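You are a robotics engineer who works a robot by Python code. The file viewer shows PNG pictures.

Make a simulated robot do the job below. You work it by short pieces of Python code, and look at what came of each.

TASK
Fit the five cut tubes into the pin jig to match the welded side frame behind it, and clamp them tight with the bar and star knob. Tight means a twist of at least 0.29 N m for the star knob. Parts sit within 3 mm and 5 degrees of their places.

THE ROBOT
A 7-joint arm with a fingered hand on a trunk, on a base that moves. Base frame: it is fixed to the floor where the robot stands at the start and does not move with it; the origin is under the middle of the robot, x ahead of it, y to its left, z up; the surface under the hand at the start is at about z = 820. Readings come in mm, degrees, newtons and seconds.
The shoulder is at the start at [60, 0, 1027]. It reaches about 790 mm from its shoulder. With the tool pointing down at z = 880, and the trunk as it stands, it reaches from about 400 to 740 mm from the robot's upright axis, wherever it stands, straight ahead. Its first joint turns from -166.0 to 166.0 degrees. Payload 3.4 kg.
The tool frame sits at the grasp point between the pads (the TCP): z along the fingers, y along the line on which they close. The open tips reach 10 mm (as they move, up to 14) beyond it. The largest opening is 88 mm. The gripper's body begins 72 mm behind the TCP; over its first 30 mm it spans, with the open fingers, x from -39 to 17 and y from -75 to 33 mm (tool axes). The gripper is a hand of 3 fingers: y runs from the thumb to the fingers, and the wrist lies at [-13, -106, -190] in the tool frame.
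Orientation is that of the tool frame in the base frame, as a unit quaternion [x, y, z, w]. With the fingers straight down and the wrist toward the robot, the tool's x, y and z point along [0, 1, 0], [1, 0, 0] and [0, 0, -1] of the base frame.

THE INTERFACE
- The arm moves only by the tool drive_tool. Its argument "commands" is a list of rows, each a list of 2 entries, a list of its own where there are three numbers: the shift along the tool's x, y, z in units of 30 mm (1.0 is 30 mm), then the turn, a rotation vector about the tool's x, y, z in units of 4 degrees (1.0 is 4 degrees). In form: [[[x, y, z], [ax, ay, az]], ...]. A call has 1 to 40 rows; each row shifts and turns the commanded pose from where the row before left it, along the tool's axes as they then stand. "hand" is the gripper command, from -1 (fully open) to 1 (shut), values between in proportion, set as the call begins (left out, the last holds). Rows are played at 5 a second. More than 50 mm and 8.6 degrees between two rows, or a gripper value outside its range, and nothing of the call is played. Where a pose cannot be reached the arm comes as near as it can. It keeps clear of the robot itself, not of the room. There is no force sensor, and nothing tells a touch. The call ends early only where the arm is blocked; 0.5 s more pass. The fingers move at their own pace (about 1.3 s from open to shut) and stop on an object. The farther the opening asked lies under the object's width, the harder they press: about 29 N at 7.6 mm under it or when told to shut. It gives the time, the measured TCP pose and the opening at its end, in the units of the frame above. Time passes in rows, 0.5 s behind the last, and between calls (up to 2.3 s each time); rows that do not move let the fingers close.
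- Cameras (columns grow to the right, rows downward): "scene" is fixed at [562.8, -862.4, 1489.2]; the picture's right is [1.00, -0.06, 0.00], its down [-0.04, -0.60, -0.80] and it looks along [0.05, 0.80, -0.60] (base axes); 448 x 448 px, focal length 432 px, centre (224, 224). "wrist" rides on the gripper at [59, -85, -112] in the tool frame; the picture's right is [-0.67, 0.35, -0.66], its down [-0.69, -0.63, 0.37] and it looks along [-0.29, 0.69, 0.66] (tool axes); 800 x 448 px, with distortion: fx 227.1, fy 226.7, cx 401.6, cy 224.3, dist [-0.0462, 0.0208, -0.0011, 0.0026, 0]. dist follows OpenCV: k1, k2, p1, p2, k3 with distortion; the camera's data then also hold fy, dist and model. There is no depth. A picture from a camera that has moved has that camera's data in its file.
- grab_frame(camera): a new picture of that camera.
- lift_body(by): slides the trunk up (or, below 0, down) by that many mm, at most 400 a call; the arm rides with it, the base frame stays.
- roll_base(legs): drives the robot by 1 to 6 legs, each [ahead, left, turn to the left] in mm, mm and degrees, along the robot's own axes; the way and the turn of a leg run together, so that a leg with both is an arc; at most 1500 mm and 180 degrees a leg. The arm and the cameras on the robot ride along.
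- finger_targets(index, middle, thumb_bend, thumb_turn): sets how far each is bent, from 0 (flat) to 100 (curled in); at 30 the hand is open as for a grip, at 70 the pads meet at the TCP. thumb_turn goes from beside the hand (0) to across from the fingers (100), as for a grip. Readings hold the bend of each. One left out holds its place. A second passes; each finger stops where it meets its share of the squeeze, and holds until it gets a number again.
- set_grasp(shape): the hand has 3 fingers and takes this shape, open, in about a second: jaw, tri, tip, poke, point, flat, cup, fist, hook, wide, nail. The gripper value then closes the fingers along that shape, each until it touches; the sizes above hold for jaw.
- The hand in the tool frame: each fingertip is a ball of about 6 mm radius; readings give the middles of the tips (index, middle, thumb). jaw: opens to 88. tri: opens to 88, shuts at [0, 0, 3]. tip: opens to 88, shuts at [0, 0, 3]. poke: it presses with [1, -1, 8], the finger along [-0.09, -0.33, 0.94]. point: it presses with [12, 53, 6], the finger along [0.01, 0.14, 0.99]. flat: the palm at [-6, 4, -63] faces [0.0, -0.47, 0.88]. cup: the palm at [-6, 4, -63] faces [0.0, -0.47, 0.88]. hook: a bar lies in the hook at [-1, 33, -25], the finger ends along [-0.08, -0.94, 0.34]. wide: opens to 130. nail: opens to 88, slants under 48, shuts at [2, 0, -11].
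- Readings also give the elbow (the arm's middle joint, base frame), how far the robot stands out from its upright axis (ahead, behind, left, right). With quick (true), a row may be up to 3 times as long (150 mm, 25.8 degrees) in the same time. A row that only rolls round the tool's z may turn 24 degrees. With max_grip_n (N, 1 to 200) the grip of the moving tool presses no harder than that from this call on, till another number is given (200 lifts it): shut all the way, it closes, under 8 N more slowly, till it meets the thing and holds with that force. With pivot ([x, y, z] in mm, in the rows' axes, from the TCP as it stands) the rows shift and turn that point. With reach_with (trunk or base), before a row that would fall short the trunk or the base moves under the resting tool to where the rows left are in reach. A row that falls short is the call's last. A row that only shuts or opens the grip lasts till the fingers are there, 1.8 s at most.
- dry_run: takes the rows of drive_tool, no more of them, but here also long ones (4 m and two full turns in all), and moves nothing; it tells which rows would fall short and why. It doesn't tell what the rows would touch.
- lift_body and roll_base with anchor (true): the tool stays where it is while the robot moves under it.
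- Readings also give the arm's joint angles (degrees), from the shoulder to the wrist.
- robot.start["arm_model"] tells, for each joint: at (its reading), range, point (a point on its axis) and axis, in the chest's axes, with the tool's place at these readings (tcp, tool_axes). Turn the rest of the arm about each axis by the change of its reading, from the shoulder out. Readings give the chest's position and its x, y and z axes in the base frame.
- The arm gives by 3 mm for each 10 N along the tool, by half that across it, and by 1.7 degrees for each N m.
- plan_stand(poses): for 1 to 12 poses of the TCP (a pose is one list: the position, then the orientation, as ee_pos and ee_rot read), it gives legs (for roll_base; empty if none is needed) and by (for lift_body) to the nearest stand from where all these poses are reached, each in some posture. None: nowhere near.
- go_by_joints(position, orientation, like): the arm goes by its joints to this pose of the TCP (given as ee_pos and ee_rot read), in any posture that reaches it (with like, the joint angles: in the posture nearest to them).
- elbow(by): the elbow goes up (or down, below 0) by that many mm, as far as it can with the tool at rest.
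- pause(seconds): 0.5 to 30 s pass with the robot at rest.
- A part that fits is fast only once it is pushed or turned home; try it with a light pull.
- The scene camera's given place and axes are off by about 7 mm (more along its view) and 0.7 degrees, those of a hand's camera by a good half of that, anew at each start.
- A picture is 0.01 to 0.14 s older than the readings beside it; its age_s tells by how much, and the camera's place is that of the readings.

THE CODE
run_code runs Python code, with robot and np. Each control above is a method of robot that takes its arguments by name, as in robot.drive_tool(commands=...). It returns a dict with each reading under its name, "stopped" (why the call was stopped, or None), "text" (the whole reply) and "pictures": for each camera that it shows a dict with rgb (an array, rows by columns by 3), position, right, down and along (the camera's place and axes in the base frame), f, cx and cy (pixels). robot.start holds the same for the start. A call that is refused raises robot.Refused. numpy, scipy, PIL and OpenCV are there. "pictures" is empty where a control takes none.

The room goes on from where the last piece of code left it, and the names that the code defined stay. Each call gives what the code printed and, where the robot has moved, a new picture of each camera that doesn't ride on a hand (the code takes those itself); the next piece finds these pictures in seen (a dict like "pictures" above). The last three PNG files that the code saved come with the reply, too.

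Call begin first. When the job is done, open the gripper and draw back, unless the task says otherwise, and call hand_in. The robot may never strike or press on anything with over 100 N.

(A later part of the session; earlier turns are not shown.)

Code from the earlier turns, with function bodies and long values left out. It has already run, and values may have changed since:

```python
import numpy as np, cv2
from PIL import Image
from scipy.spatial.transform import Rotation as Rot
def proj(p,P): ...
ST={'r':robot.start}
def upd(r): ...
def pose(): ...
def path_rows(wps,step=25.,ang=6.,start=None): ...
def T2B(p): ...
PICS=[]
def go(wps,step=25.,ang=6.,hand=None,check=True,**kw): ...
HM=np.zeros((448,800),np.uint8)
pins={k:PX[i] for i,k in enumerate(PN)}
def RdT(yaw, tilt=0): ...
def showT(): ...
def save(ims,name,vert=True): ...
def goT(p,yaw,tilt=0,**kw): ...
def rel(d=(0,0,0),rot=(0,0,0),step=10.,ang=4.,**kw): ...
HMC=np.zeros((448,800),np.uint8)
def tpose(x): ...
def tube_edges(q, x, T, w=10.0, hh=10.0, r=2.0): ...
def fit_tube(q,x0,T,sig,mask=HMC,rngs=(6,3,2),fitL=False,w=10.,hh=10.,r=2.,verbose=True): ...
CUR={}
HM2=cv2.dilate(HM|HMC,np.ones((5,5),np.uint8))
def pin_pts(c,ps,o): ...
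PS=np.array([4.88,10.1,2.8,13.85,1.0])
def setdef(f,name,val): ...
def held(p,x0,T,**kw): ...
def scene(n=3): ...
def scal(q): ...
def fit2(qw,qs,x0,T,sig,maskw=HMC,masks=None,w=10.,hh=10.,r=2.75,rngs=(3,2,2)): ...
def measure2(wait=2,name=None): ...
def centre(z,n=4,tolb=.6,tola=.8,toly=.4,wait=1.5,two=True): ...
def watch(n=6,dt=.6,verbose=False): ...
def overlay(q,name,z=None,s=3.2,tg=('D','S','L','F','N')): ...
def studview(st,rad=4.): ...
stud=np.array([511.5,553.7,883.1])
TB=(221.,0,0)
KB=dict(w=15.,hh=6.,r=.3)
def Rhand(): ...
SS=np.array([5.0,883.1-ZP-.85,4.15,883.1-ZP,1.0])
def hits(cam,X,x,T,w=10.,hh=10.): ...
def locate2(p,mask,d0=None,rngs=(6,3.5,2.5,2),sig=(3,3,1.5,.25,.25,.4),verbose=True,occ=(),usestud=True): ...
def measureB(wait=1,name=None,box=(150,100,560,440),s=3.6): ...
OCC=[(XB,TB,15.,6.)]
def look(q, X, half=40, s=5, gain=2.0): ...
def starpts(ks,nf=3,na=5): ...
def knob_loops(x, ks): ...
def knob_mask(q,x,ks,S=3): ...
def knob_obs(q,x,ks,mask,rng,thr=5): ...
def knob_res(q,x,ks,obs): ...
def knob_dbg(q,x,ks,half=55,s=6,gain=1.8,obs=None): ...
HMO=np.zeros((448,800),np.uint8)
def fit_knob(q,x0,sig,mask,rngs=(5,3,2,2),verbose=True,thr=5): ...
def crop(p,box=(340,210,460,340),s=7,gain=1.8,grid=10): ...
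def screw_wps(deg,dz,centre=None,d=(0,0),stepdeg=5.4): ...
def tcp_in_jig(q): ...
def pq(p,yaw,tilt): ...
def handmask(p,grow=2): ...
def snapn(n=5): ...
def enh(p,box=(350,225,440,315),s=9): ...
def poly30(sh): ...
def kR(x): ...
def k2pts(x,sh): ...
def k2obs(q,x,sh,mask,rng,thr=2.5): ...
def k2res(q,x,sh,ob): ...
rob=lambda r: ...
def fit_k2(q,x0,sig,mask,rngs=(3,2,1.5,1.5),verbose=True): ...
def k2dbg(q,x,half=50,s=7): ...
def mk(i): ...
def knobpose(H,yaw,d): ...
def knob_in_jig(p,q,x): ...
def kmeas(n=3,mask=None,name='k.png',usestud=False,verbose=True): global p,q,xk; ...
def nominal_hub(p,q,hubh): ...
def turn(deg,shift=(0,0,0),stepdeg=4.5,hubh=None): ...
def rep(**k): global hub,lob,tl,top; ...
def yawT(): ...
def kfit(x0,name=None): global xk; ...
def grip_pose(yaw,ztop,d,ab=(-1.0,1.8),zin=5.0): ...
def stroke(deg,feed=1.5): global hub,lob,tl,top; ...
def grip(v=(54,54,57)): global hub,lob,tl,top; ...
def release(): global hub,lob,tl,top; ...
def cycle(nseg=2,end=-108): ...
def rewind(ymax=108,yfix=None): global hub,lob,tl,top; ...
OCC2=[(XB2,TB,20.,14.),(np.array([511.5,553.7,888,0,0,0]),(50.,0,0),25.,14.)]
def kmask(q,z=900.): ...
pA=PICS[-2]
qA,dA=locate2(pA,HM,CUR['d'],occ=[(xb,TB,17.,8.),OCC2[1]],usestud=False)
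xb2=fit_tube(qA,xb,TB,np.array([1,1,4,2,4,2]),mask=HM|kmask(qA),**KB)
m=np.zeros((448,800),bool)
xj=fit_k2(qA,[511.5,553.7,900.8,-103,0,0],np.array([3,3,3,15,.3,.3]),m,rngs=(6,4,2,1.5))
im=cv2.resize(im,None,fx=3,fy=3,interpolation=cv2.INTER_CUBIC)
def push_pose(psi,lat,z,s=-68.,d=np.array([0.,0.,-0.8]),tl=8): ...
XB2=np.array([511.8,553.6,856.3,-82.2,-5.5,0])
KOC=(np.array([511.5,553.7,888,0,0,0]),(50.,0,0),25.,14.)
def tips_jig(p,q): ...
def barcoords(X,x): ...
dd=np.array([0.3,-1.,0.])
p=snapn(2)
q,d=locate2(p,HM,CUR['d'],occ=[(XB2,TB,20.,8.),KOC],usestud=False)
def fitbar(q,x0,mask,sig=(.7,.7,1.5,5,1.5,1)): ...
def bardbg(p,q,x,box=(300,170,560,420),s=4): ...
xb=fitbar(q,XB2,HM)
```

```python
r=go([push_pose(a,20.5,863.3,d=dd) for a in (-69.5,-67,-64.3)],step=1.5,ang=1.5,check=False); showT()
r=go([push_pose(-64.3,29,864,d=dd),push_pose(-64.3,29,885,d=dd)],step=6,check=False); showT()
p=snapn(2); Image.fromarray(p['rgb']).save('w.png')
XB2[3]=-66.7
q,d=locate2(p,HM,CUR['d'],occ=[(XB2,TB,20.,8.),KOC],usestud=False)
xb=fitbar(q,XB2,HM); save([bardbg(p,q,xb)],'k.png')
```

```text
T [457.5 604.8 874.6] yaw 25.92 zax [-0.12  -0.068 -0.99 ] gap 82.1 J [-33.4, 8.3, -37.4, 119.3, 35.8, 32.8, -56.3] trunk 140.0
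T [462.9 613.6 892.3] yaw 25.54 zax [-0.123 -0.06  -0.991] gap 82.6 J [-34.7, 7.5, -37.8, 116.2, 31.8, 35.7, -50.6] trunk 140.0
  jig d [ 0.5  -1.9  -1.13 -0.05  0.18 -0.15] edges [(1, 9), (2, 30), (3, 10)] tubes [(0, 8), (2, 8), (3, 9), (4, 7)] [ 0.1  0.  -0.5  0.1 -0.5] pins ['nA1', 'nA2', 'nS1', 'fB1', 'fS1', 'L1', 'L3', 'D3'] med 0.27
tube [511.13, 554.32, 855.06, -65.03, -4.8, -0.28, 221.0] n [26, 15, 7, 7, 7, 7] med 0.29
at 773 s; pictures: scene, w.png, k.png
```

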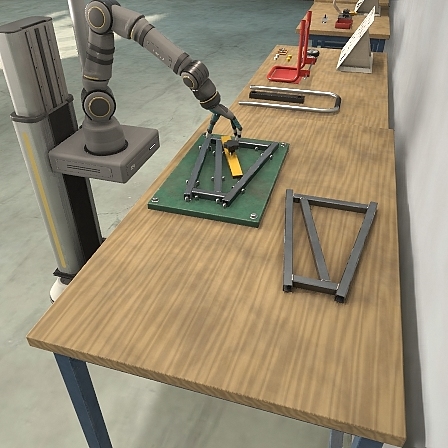

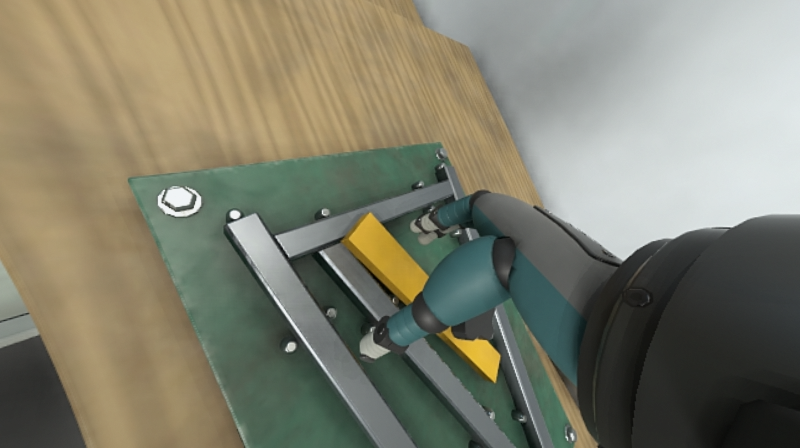

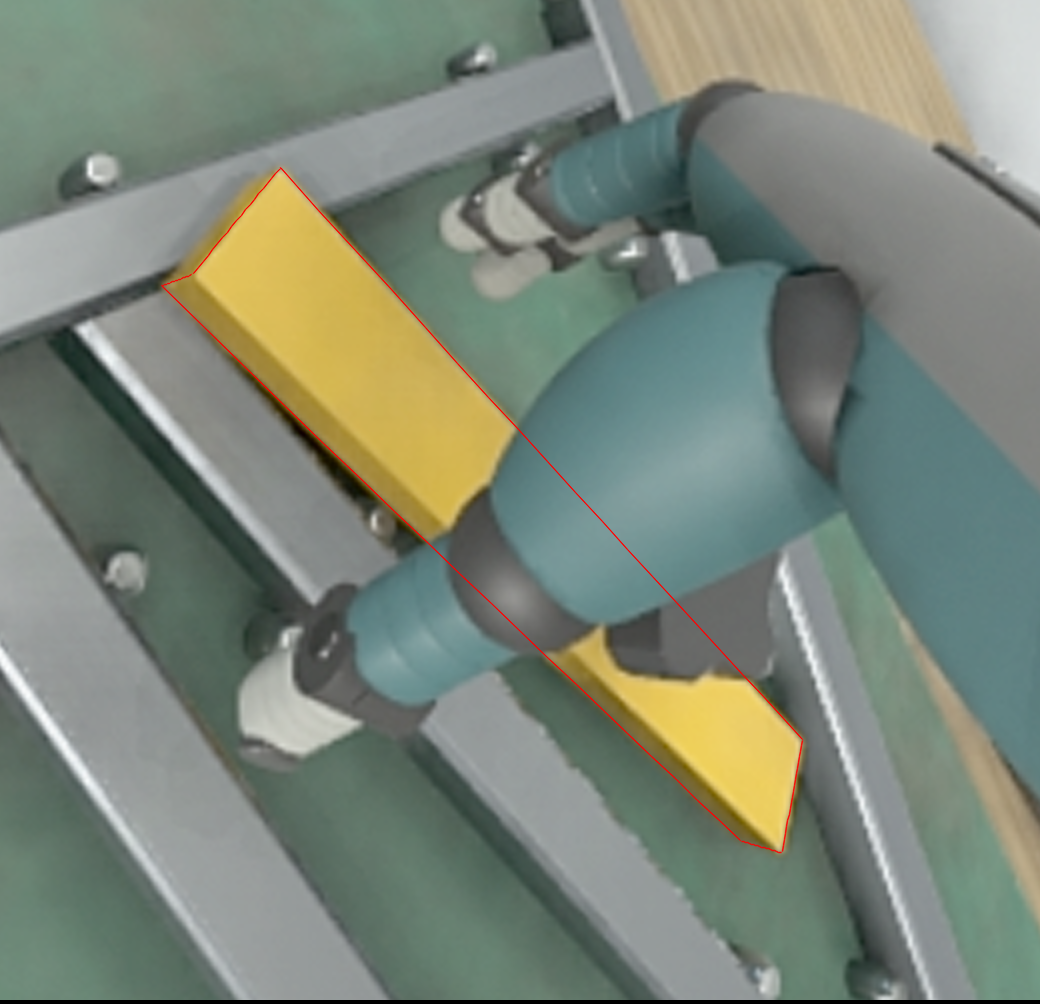

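```python
def bar_pose(psi,z,s=62.,d=np.zeros(3),lat=0.):
    a=np.radians(psi); e=np.array([np.cos(a),np.sin(a),0]); n=np.array([-np.sin(a),np.cos(a),0])
    return T2B(np.r_[stud[:2],z]+s*e+lat*n-d),RdT(psi+90)
P,R=pose()
r=go([(P+[0,0,45],R),bar_pose(-65.3,935)],ang=6); showT()
r=upd(robot.finger_targets(index=51,middle=51,thumb_bend=53)); print(r['fingertips'])
r=go([bar_pose(-65.3,875,d=np.array([0,-1.2,-.5]))],step=10); showT()
p=snapn(2); Image.fromarray(p['rgb']).save('w.png')
XB2[3]=-65.3
q,d=locate2(p,HMO|HMC,CUR['d'],occ=[(XB2,TB,20.,8.),KOC],usestud=False); CUR['d']=d
xb=fitbar(q,XB2,HMO|HMC); save([bardbg(p,q,xb,(200,100,520,400),3)],'k.png')
print(barcoords(tips_jig(p,q),xb).round(1))
rows=path_rows([bar_pose(-65,856),bar_pose(-65,870)]+[bar_pose(a,870) for a in np.linspace(-60,2,12)],10,6); print(robot.dry_run(commands=rows)['text'])
```

```text
T [536.8 493.8 933.5] yaw 24.72 zax [-0.005  0.004 -1.   ] gap 82.6 J [-14.0, 23.5, -41.0, 93.8, 54.8, 53.3, -75.3] trunk 140.0
[[5.0, 36.3, 4.8], [-9.1, 27.3, 3.4], [0.5, -25.0, 3.1]]
T [536.3 500.3 875.8] yaw 24.72 zax [-0.005  0.004 -1.   ] gap 36.9 J [-11.5, 27.1, -36.3, 99.5, 62.0, 46.5, -83.9] trunk 140.0
  jig d [-0.48 -0.71 -0.22 -0.06  0.01 -0.11] edges [(0, 3), (1, 15), (2, 18)] tubes [(0, 11), (2, 6), (3, 13), (4, 3)] [-0.5 -0.  -0.   0.2  0.1] pins ['nA2', 'fB1', 'L2', 'D2', 'D3', 'D4'] med 0.23
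tube [511.07, 553.88, 854.94, -64.74, -5.45, -0.2, 221.0] n [34, 21, 7, 7, 0, 0] med 0.16
[[ 52.6  25.9  22.2]
 [ 67.2  25.8  23.5]
 [ 57.  -26.4  22.8]]
every row is in reach
fingertips at the last pose, as now bent (base frame): [[734.0, 352.0, 866.0], [747.0, 347.0, 867.0], [722.0, 301.0, 867.0]]
at 778 s; pictures: scene, w.png, k.png
```

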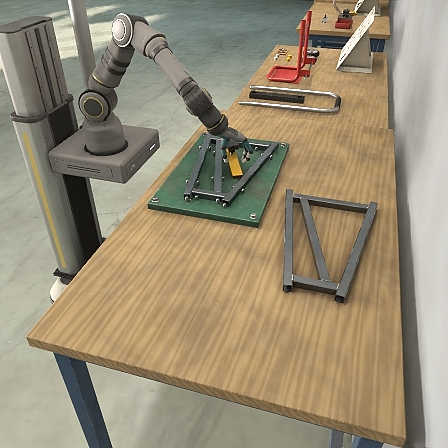

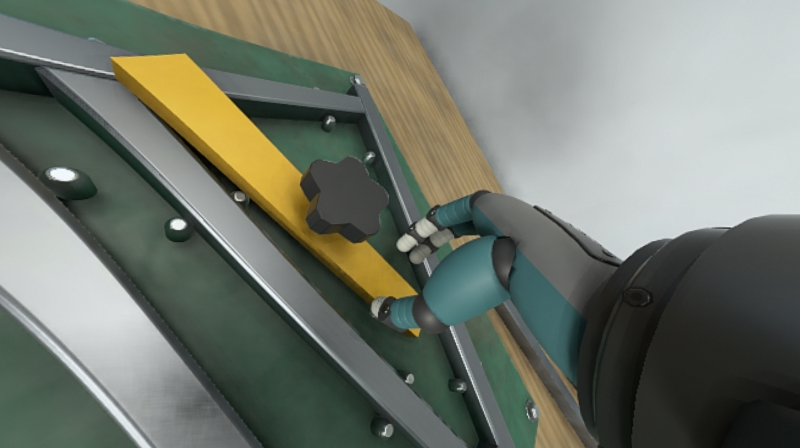

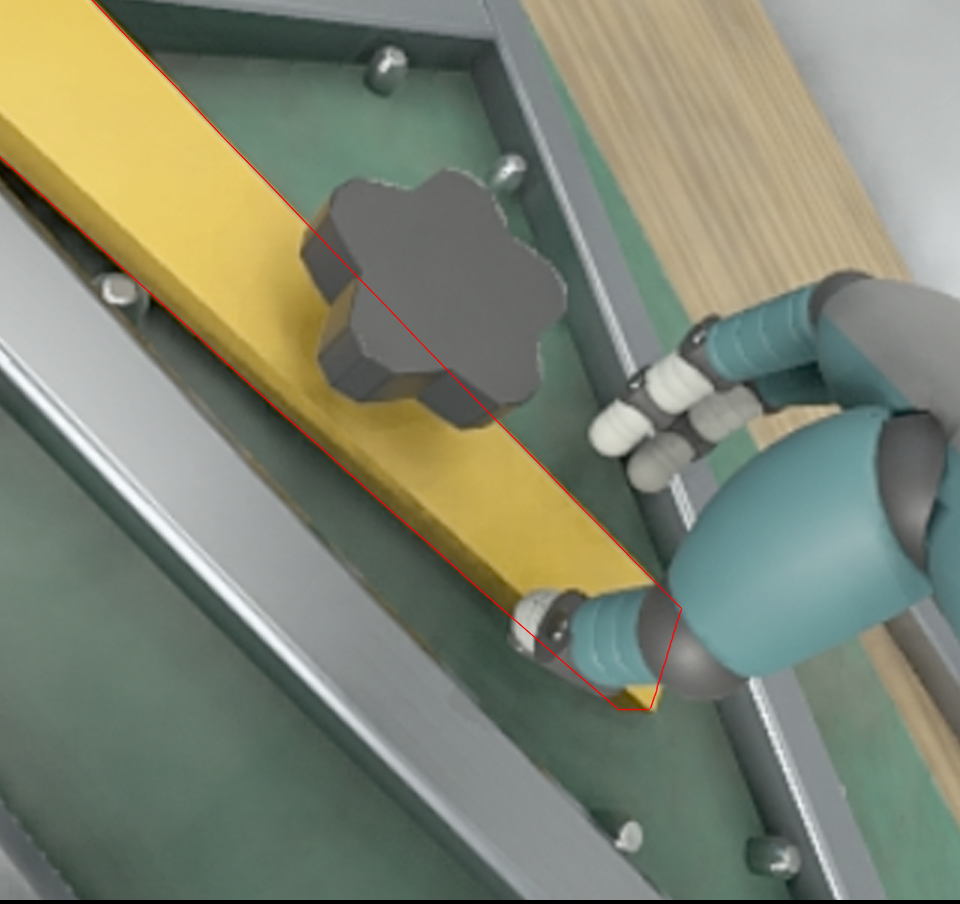

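```python
r=upd(robot.finger_targets(index=53,middle=53,thumb_bend=56)); print(r['fingertips'])
P,R=pose(); R1=RdT(25.2,5.5)
r=go([(P+T2B([0.3,-0.5,-10]),R1),(P+T2B([0.3,-0.5,-21]),R1)],step=3.5,check=False); showT(); print(r['fingertips'])
p=snapn(2); Image.fromarray(p['rgb']).save('w.png')
q,d=locate2(p,HMO|HMC,CUR['d'],occ=[(xb,TB,18.,8.),KOC],usestud=False); CUR['d']=d
xb=fitbar(q,xb,HMO|HMC); save([bardbg(p,q,xb,(200,100,520,400),3)],'k.png')
print(barcoords(tips_jig(p,q),xb).round(1),tips_jig(p,q).round(1))
```

```text
[[5.2, 25.0, 4.4], [-9.2, 25.5, 2.9], [-0.1, -22.3, 2.7]]
T [538.7 499.4 856.1] yaw 25.06 zax [-0.041  0.078 -0.996] gap 32.8 J [-7.0, 31.8, -33.8, 96.8, 65.7, 50.9, -85.5] trunk 140.0
[[5.2, 25.0, 4.4], [-9.2, 25.5, 2.9], [-0.1, -22.3, 2.7]]
  jig d [-1.13 -0.52 -1.43 -0.02 -0.15 -0.12] edges [(1, 10), (2, 18)] tubes [(0, 10), (2, 6), (3, 14)] [-0.8 -0.  -0.   0.1  0. ] pins ['nA2', 'fB1', 'L2', 'D2', 'D3'] med 0.25
tube [511.17, 554.08, 854.66, -64.78, -5.39, -0.24, 221.0] n [31, 16, 7, 7, 0, 0] med 0.15
[[ 55.8  24.8   1.2]
 [ 70.2  25.2   2.8]
 [ 60.9 -22.5   2.8]] [[557.3 514.3 850.5]
 [563.9 501.4 850.7]
 [516.8 489.4 851.8]]
at 781 s; pictures: scene, w.png, k.png
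```

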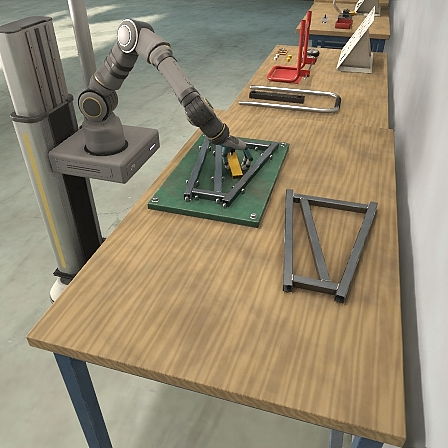

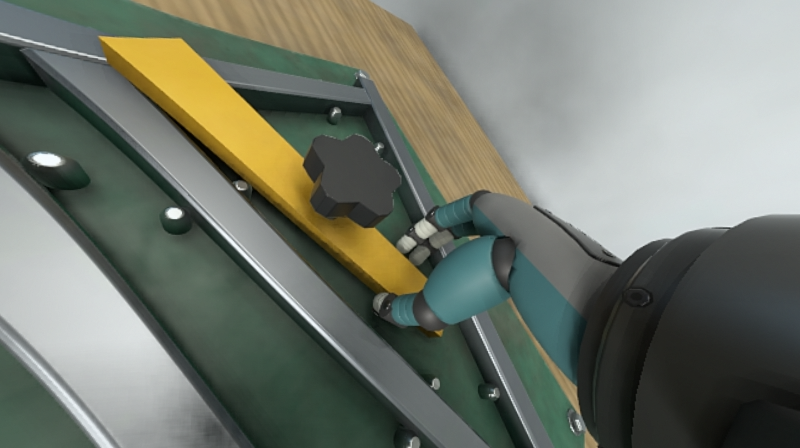

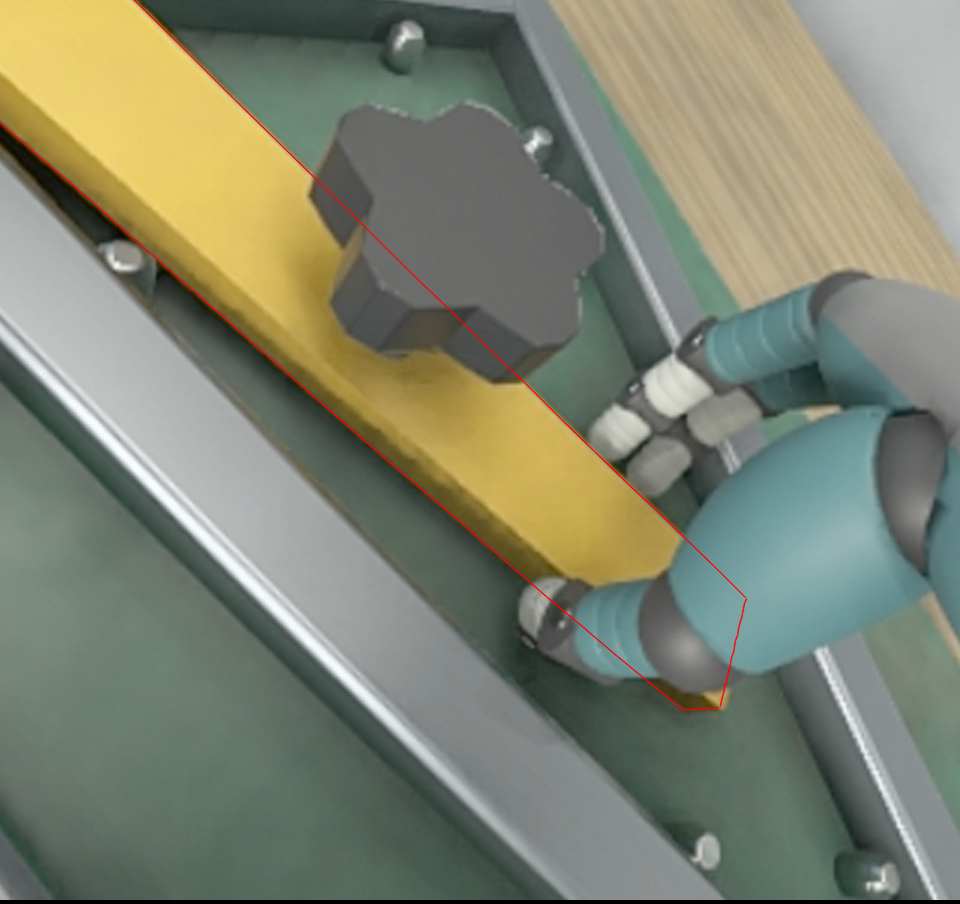

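```python
r=rel([0,0,-2.2],step=2)
r=upd(robot.finger_targets(index=57,middle=57,thumb_bend=57)); print(r['fingertips'])
r=upd(robot.finger_targets(index=61,middle=61,thumb_bend=61)); print(r['fingertips']); showT()
def barmeas(x0,name='k.png',sig=(.7,.7,2,5,2,1)):
    global p,q,xb
    p=snapn(2); Image.fromarray(p['rgb']).save('w.png')
    q,d=locate2(p,HMO|HMC,CUR['d'],occ=[(x0,TB,18.,8.),KOC],usestud=False,verbose=False); CUR['d']=d
    xb=fitbar(q,x0,HMO|HMC,sig); save([bardbg(p,q,xb,(180,60,520,400),3)],name)
    c,R=tpose(xb); print('d',d.round(1),'tips',barcoords(tips_jig(p,q),xb).round(1).tolist(),'ends bottom z',[(c+R@[s_,0,-6])[2].round(1) for s_ in (-110,0,110)])
barmeas(xb)
P,R=pose(); r=go([(P+[0,0,8],RdT(25.2,2.7))],step=2,check=False); showT(); print(r['fingertips'])
barmeas(xb+[0,0,4.6,0,2.7,0])
```

```text
[[5.5, 20.8, 3.0], [-8.1, 21.2, 3.6], [-0.1, -22.3, 2.7]]
[[5.0, 15.6, 2.6], [-10.6, 15.8, 4.1], [1.0, -21.2, 2.9]]
T [536.5 500.5 851.8] yaw 25.22 zax [-0.042  0.078 -0.996] gap 22.2 J [-7.0, 31.8, -33.6, 97.2, 66.1, 50.6, -86.1] trunk 140.0
tube [511.27, 554.2, 854.53, -65.94, -5.47, -0.07, 221.0] n [30, 16, 7, 7, 0, 0] med 0.18
d [-0.6  0.4 -0.6 -0.  -0.1 -0.2] tips [[54.7, 16.3, 0.3], [70.3, 16.7, -1.0], [59.3, -20.5, 0.1]] ends bottom z [np.float64(859.0), np.float64(848.6), np.float64(838.1)]
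T [538.2 499.6 859.6] yaw 25.13 zax [-0.022  0.041 -0.999] gap 23.9 J [-8.4, 29.8, -34.2, 98.4, 64.8, 48.5, -86.1] trunk 140.0
[[4.5, 16.0, 4.2], [-10.6, 15.8, 4.1], [-0.6, -22.2, 4.7]]
tube [511.32, 553.92, 859.12, -66.06, -2.62, 0.78, 221.0] n [30, 16, 7, 7, 0, 0] med 0.17
d [-1.9 -0.3  0.1  0.1 -0.1 -0.1] tips [[55.2, 16.2, -1.0], [70.3, 16.4, -0.9], [61.1, -21.8, -1.0]] ends bottom z [np.float64(858.2), np.float64(853.1), np.float64(848.1)]
at 785 s; pictures: scene, w.png, k.png
```

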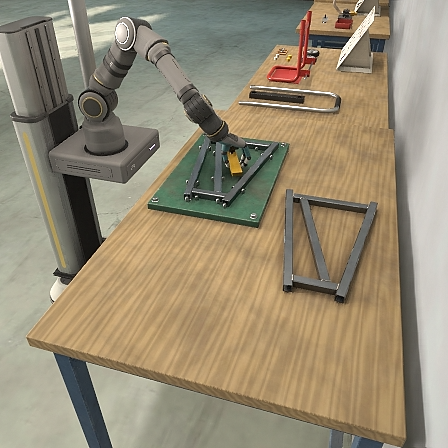

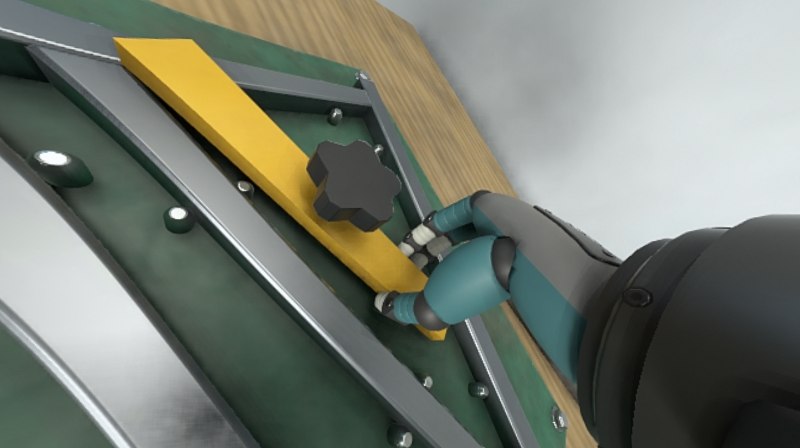

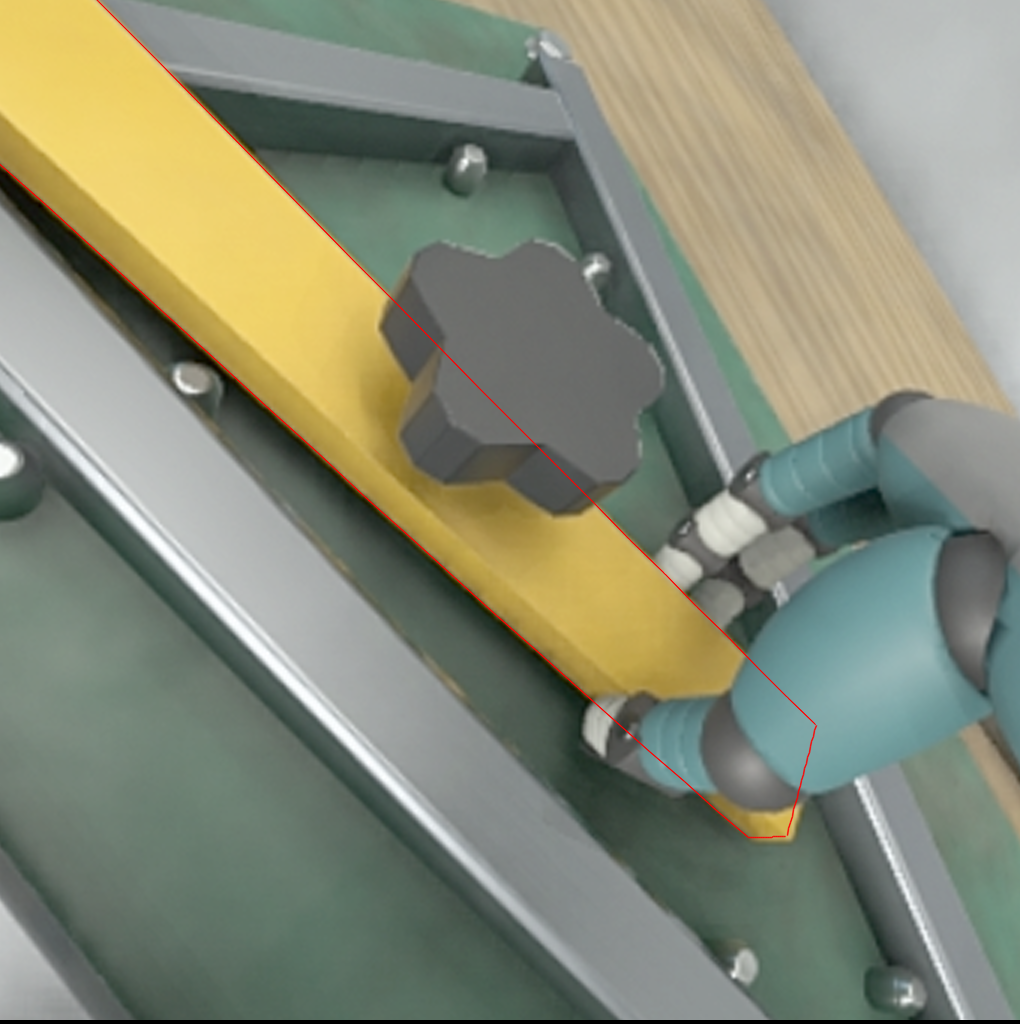

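```python
P,R=pose(); r=go([(P+[0,0,9.8],RdT(25.0,-0.6))],step=2,check=False); showT(); print(r['fingertips'])
barmeas(xb+[0,0,6.1,0,3.3,0])
```

```text
T [537.5 499.4 868.9] yaw 25.05 zax [ 0.01  -0.006 -1.   ] gap 23.4 J [-10.5, 26.9, -34.8, 100.7, 63.4, 44.8, -86.5] trunk 140.0
[[2.8, 17.7, 2.9], [-10.6, 15.8, 4.1], [-1.8, -21.5, -0.3]]
tube [511.72, 554.47, 864.79, -66.71, 0.44, -0.61, 221.0] n [30, 16, 7, 7, 0, 0] med 0.14
d [-1.2 -1.   0.   0.4  0.1 -0.1] tips [[57.0, 18.3, 0.6], [70.4, 16.8, -0.7], [62.7, -20.8, 3.0]] ends bottom z [np.float64(857.9), np.float64(858.8), np.float64(859.6)]
at 786 s; pictures: scene, w.png, k.png
```

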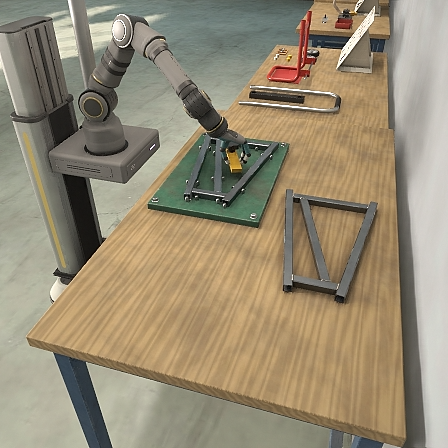

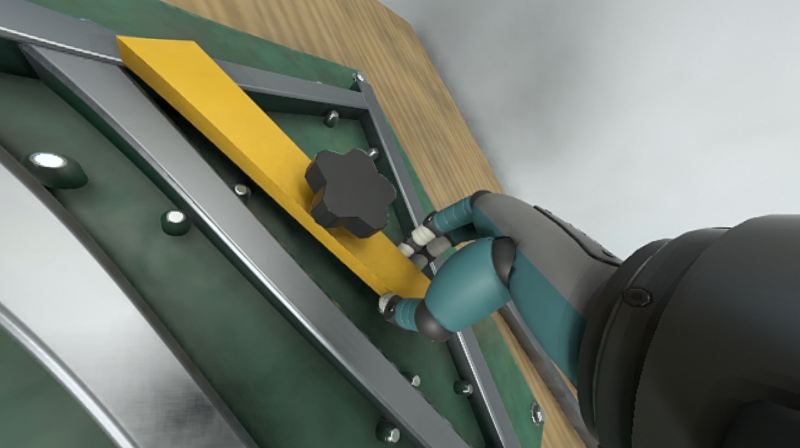

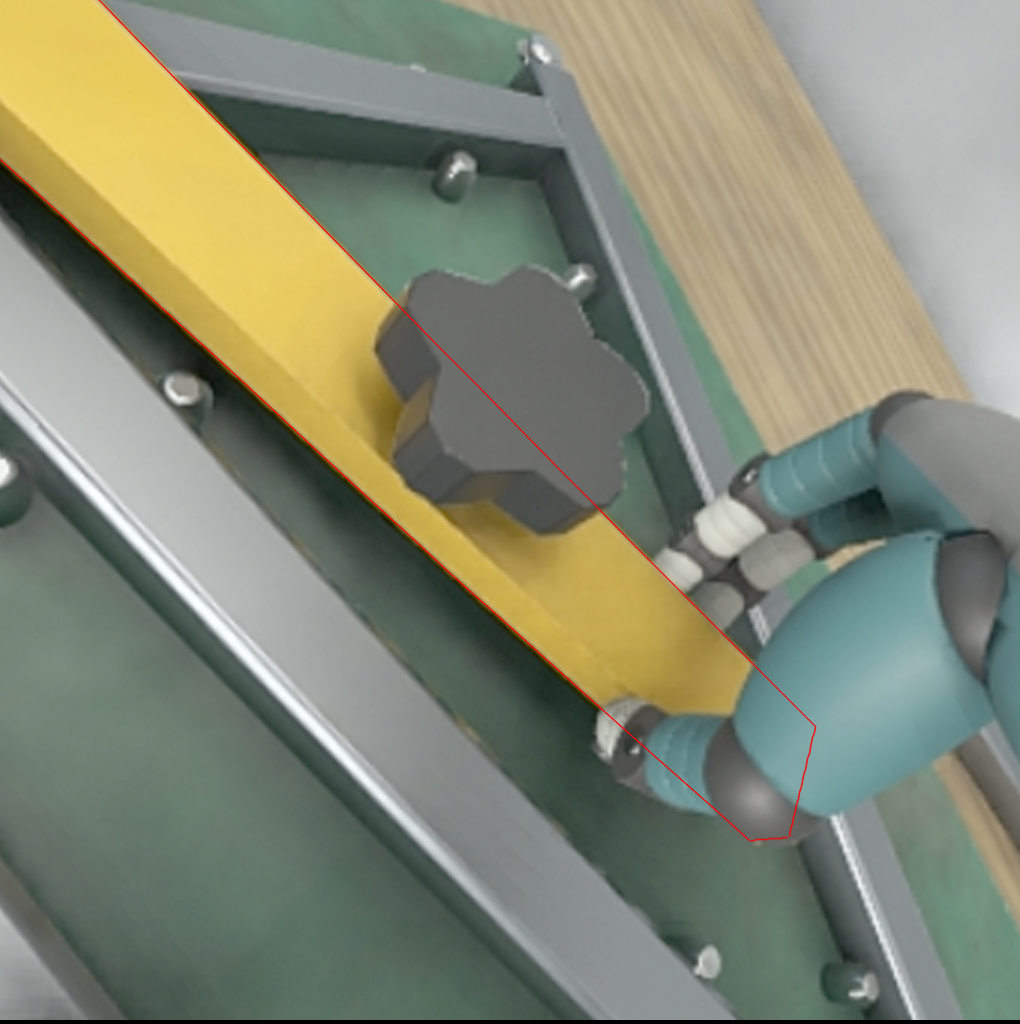

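```python
def swing(deg,dz=0.,stepdeg=1.5):
    P,R=pose(); c=T2B(np.r_[stud[:2]-CUR['d'][:2]*.5,0]); n=int(np.ceil(abs(deg)/stepdeg-1e-6)); W=[]
    for k in range(1,n+1):
        Rz=Rot.from_euler('z',deg*k/n,degrees=True).as_matrix(); W.append((c+Rz@(P-c)+[0,0,dz*min(1,3*k/n)],Rz@R))
    return go(W,step=10,ang=8)
r=swing(15,0.9); showT(); print(r['fingertips'])
barmeas(xb+[0,0,0.3,14,0.2,0])
```

```text
T [550.8 507.2 869.8] yaw 39.80 zax [ 0.015  0.    -1.   ] gap 23.4 J [-4.9, 33.0, -31.0, 90.6, 62.5, 56.4, -95.1] trunk 140.0
[[2.8, 17.7, 2.9], [-10.6, 15.8, 4.1], [-1.2, -21.0, 0.1]]
tube [512.11, 554.65, 865.91, -52.93, 1.05, -0.6, 221.0] n [30, 15, 7, 7, 0, 0] med 0.11
d [-0.6 -0.3 -0.   0.1  0.  -0.1] tips [[57.0, 19.1, 0.2], [70.5, 17.9, -1.1], [62.8, -19.4, 2.1]] ends bottom z [np.float64(857.9), np.float64(859.9), np.float64(861.9)]
at 789 s; pictures: scene, w.png, k.png
```

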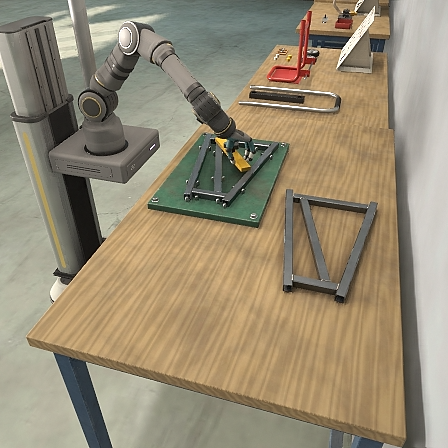

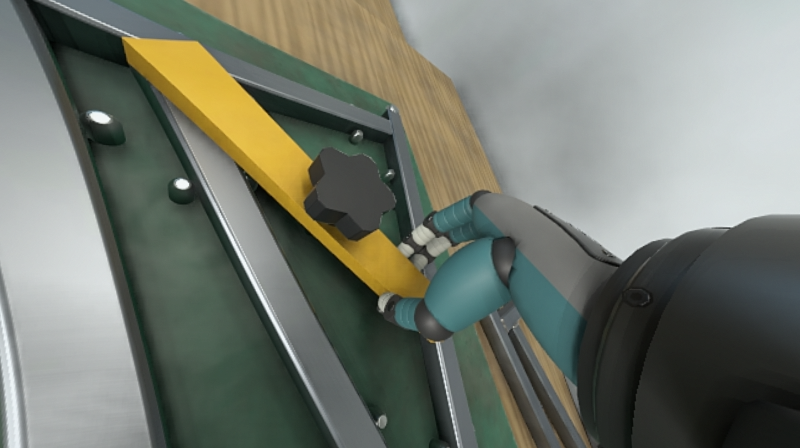

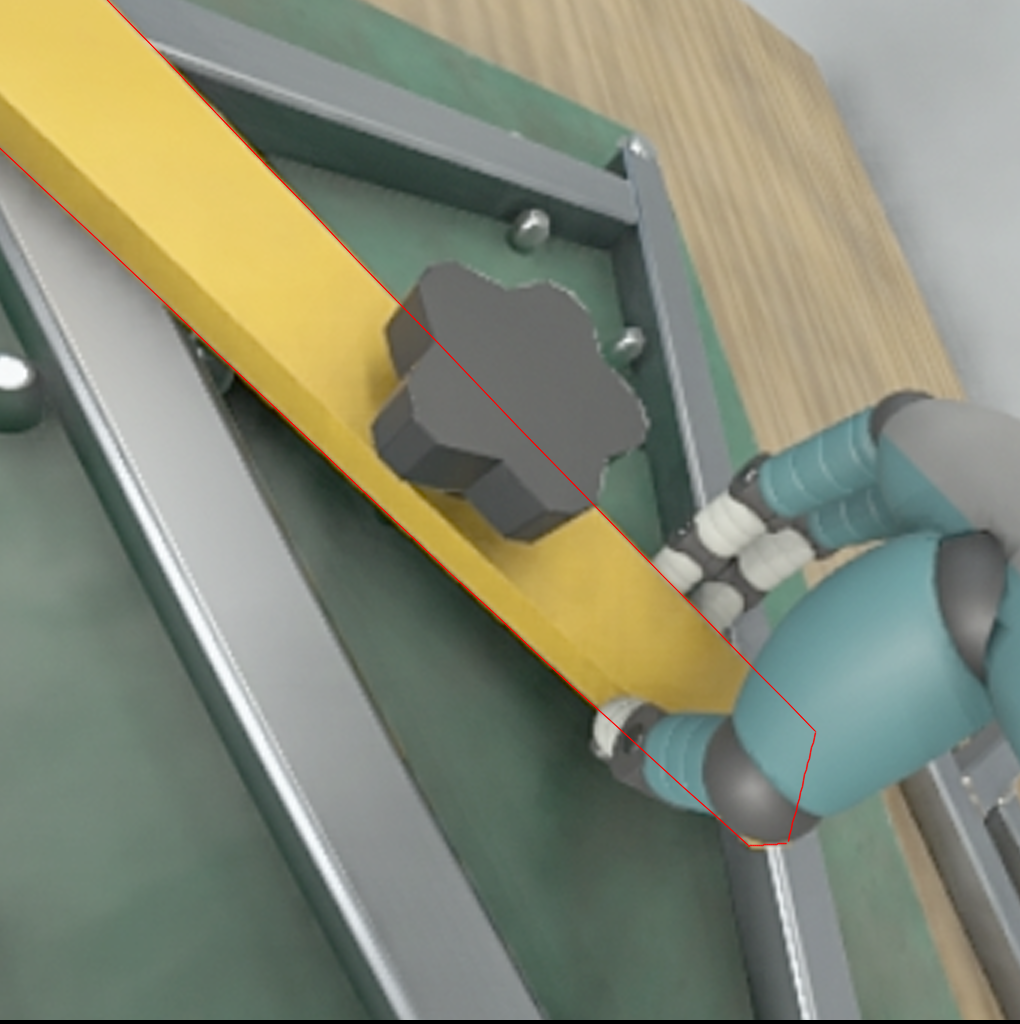

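```python
r=swing(20,-1.0); showT(); print(r['fingertips'])
barmeas(xb+[0,0,-0.4,19.5,-0.3,0])
```

```text
T [563.3 523.5 869.7] yaw 59.69 zax [ 0.008  0.003 -1.   ] gap 23.4 J [-1.0, 42.4, -28.5, 74.9, 60.2, 71.8, -103.8] trunk 140.0
[[2.8, 17.7, 2.9], [-10.6, 15.8, 4.1], [-1.2, -21.0, 0.1]]
tube [512.2, 554.65, 865.22, -33.07, 0.67, -0.54, 221.0] n [31, 15, 7, 7, 0, 0] med 0.15
d [ 0.5 -0.6  0.1  0.1  0.2 -0.2] tips [[57.4, 18.5, 1.0], [70.8, 17.3, -0.4], [63.1, -20.0, 3.1]] ends bottom z [np.float64(857.9), np.float64(859.2), np.float64(860.5)]
at 792 s; pictures: scene, w.png, k.png
```

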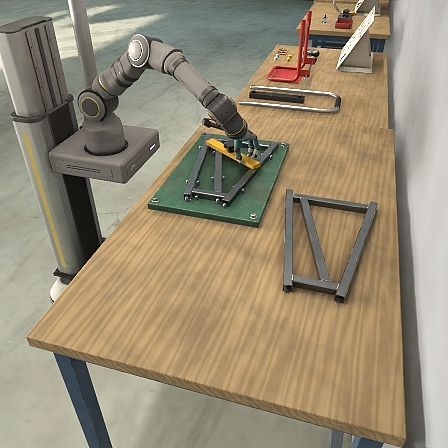

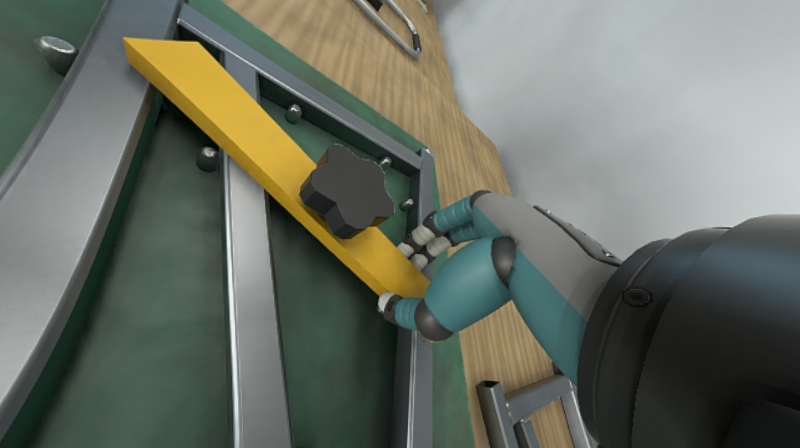

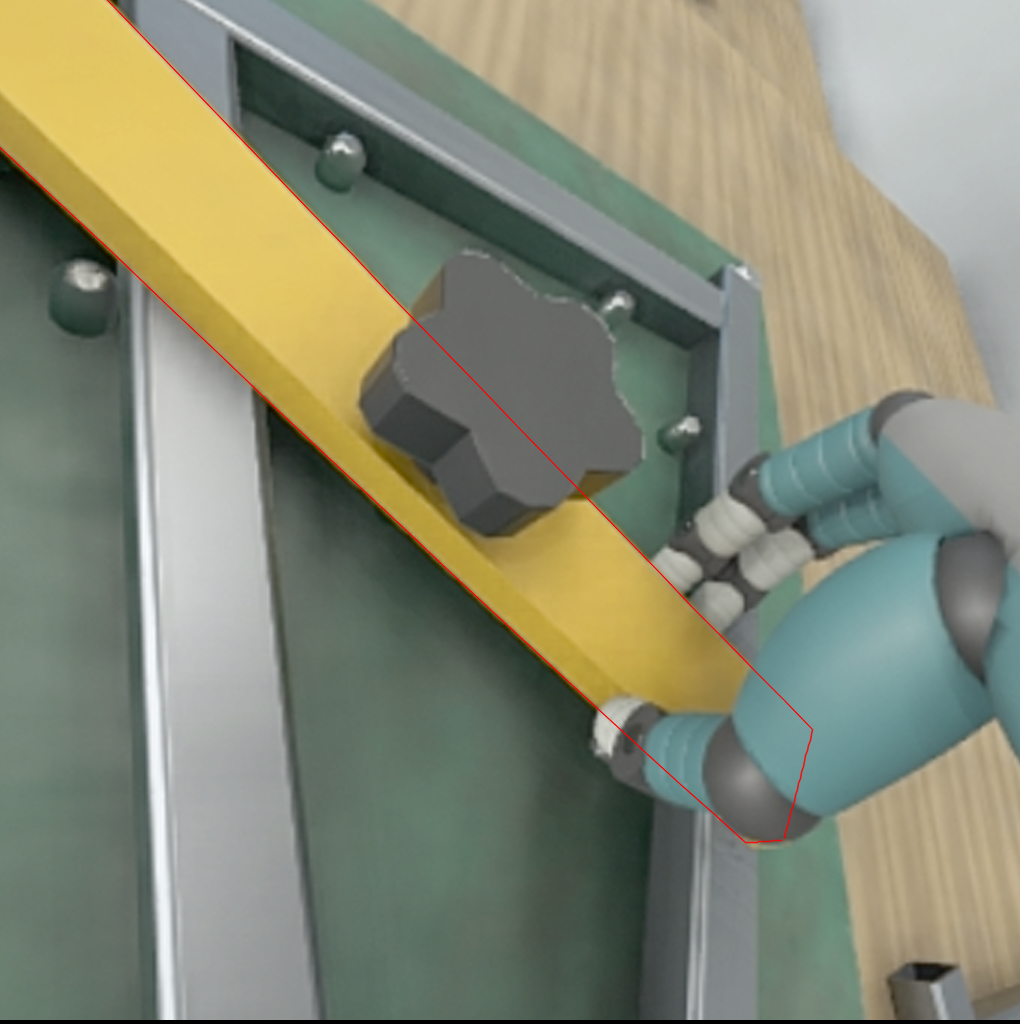

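```python
r=swing(33.3,-0.5); showT(); print(r['fingertips'])
barmeas(xb+[0,0,-0.3,33.3,-0.2,0])
```

```text
T [573.5 555.5 869.4] yaw 93.08 zax [ 0.005  0.005 -1.   ] gap 23.7 J [4.1, 59.0, -21.6, 43.7, 52.9, 95.1, -114.8] trunk 140.0
[[2.8, 17.7, 2.9], [-10.6, 15.8, 4.1], [-1.2, -21.0, 0.1]]
tube [511.77, 554.76, 864.76, -1.15, 0.01, -0.99, 221.0] n [30, 15, 7, 7, 0, 0] med 0.18
d [-1.5 -0.8 -0.4 -0.  -0.  -0.2] tips [[56.1, 17.9, 1.8], [69.6, 17.0, 0.7], [62.8, -20.5, 3.8]] ends bottom z [np.float64(858.7), np.float64(858.8), np.float64(858.8)]
at 797 s; pictures: scene, w.png, k.png
```

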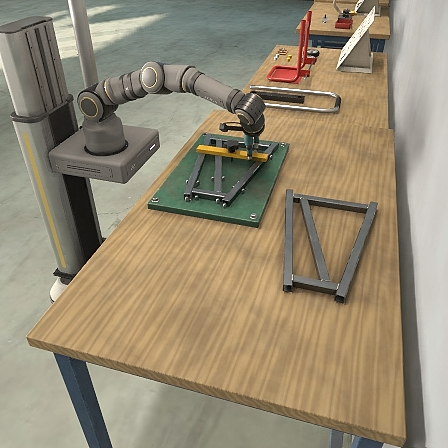

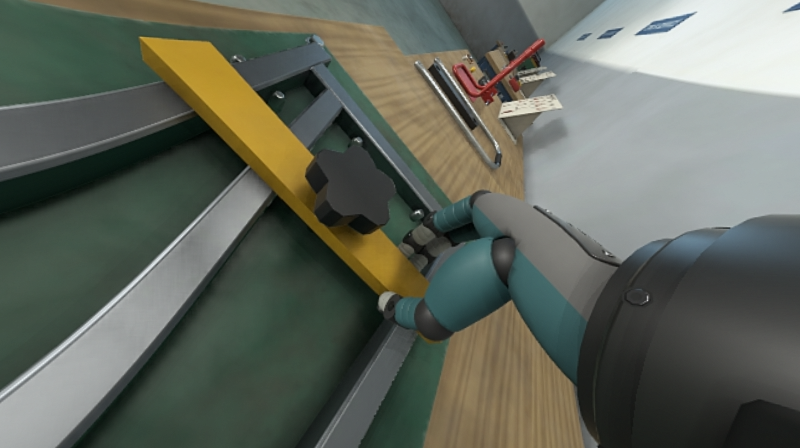

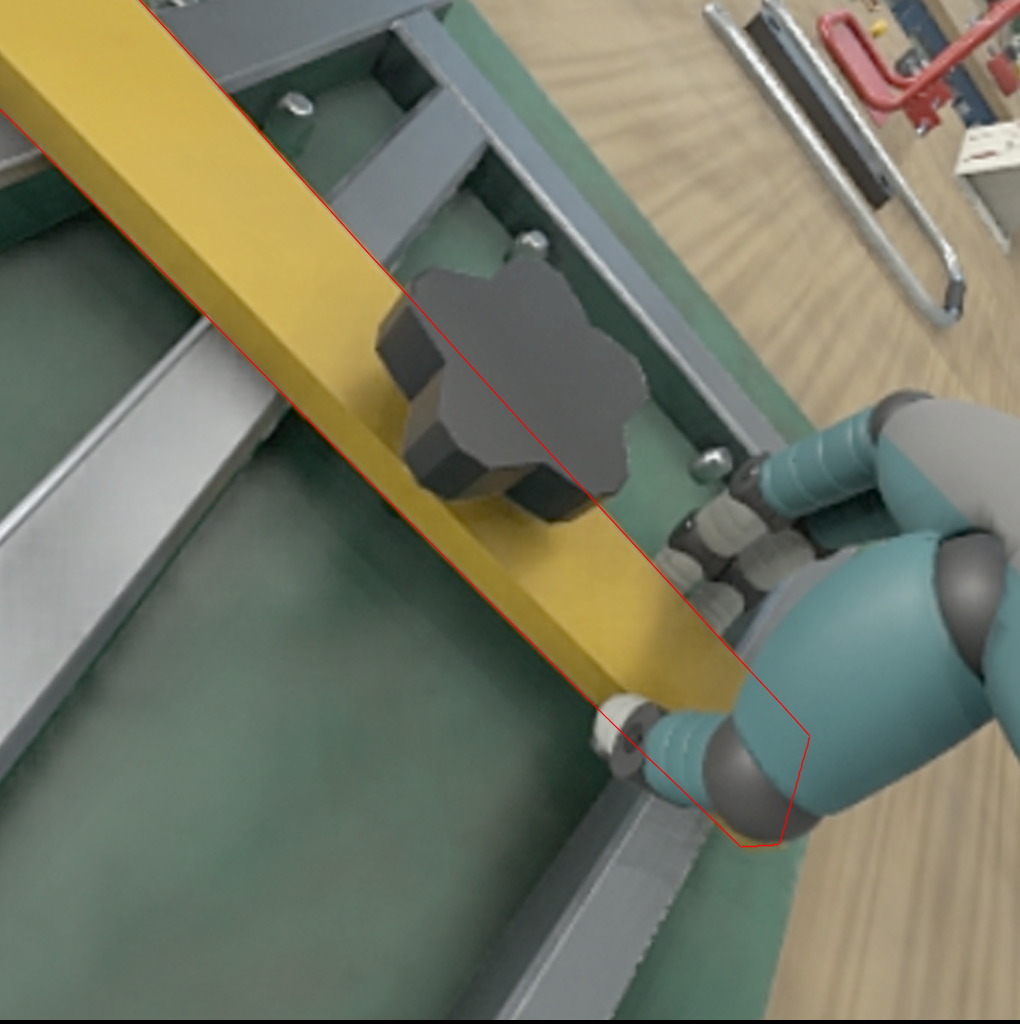

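```python
r=swing(1.3,-1.0)
r=upd(robot.finger_targets(index=58,middle=58,thumb_bend=56))
r=upd(robot.finger_targets(index=50,middle=50,thumb_bend=50)); showT()
barmeas(np.array([511.5,553.7,864.9,0,0,0]),name='k0.png')
r=rel([0,0,62],step=8); showT()
r=upd(robot.finger_targets(index=40,middle=40,thumb_bend=41))
r=goT([511.5,553.7,930],55); showT()
p=snapn(3); Image.fromarray(p['rgb']).save('w.png')
q,d=locate2(p,HM|HMO,CUR['d'],occ=[OCC[0],KOC],usestud=False); CUR['d']=d
xb=fitbar(q,xb,HM|HMO)
m=np.zeros((448,800),bool); m[305:,368:]=1
xj=fit_k2(q,[511.5,553.7,900.6,-89,0,0],np.array([1,1,1.5,15,.3,.3]),m,rngs=(6,4,2,1.5)); save([k2dbg(q,xj)],'k.png')
```

```text
T [572.7 558.1 870.5] yaw 94.81 zax [ 0.007  0.006 -1.   ] gap 43.1 J [4.5, 60.4, -21.3, 40.9, 52.7, 96.5, -114.8] trunk 140.0
tube [511.17, 553.72, 864.73, 0.49, 0.16, -0.31, 221.0] n [31, 15, 7, 7, 0, 0] med 0.13
d [-1.4 -2.1 -0.   0.  -0.1 -0.3] tips [[54.2, 28.5, 1.2], [68.3, 29.0, 1.1], [69.1, -27.9, 1.7]] ends bottom z [np.float64(858.4), np.float64(858.7), np.float64(859.0)]
T [571.5 557.2 930.9] yaw 94.81 zax [ 0.007  0.006 -1.   ] gap 42.5 J [7.0, 60.2, -19.9, 29.2, 52.8, 104.6, -106.9] trunk 140.0
T [511.5 554.7 930.2] yaw 54.92 zax [ 0.001  0.008 -1.   ] gap 61.7 J [-10.2, 23.2, -32.0, 92.6, 53.7, 66.9, -96.4] trunk 140.0
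  jig d [ 0.91 -0.55  0.21 -0.21  0.3   0.27] edges [(1, 7), (2, 30), (3, 13)] tubes [(0, 8), (2, 10), (3, 4), (4, 8)] [-0.3 -0.   0.   0.1 -0.6] pins ['nA1', 'nA2', 'fA1', 'L2', 'L4', 'D1', 'D2'] med 0.22
tube [511.78, 554.7, 864.06, 0.46, 1.32, 0.22, 221.0] n [18, 21, 7, 7, 0, 0] med 0.2
k2 [512.29, 553.91, 899.69, -88.65, -0.12, 0.01] [75, 39] med 0.15 sd [0.17 0.07 0.29 0.19 0.23 0.22]
at 804 s; pictures: scene, k0.png, w.png, k.png
```

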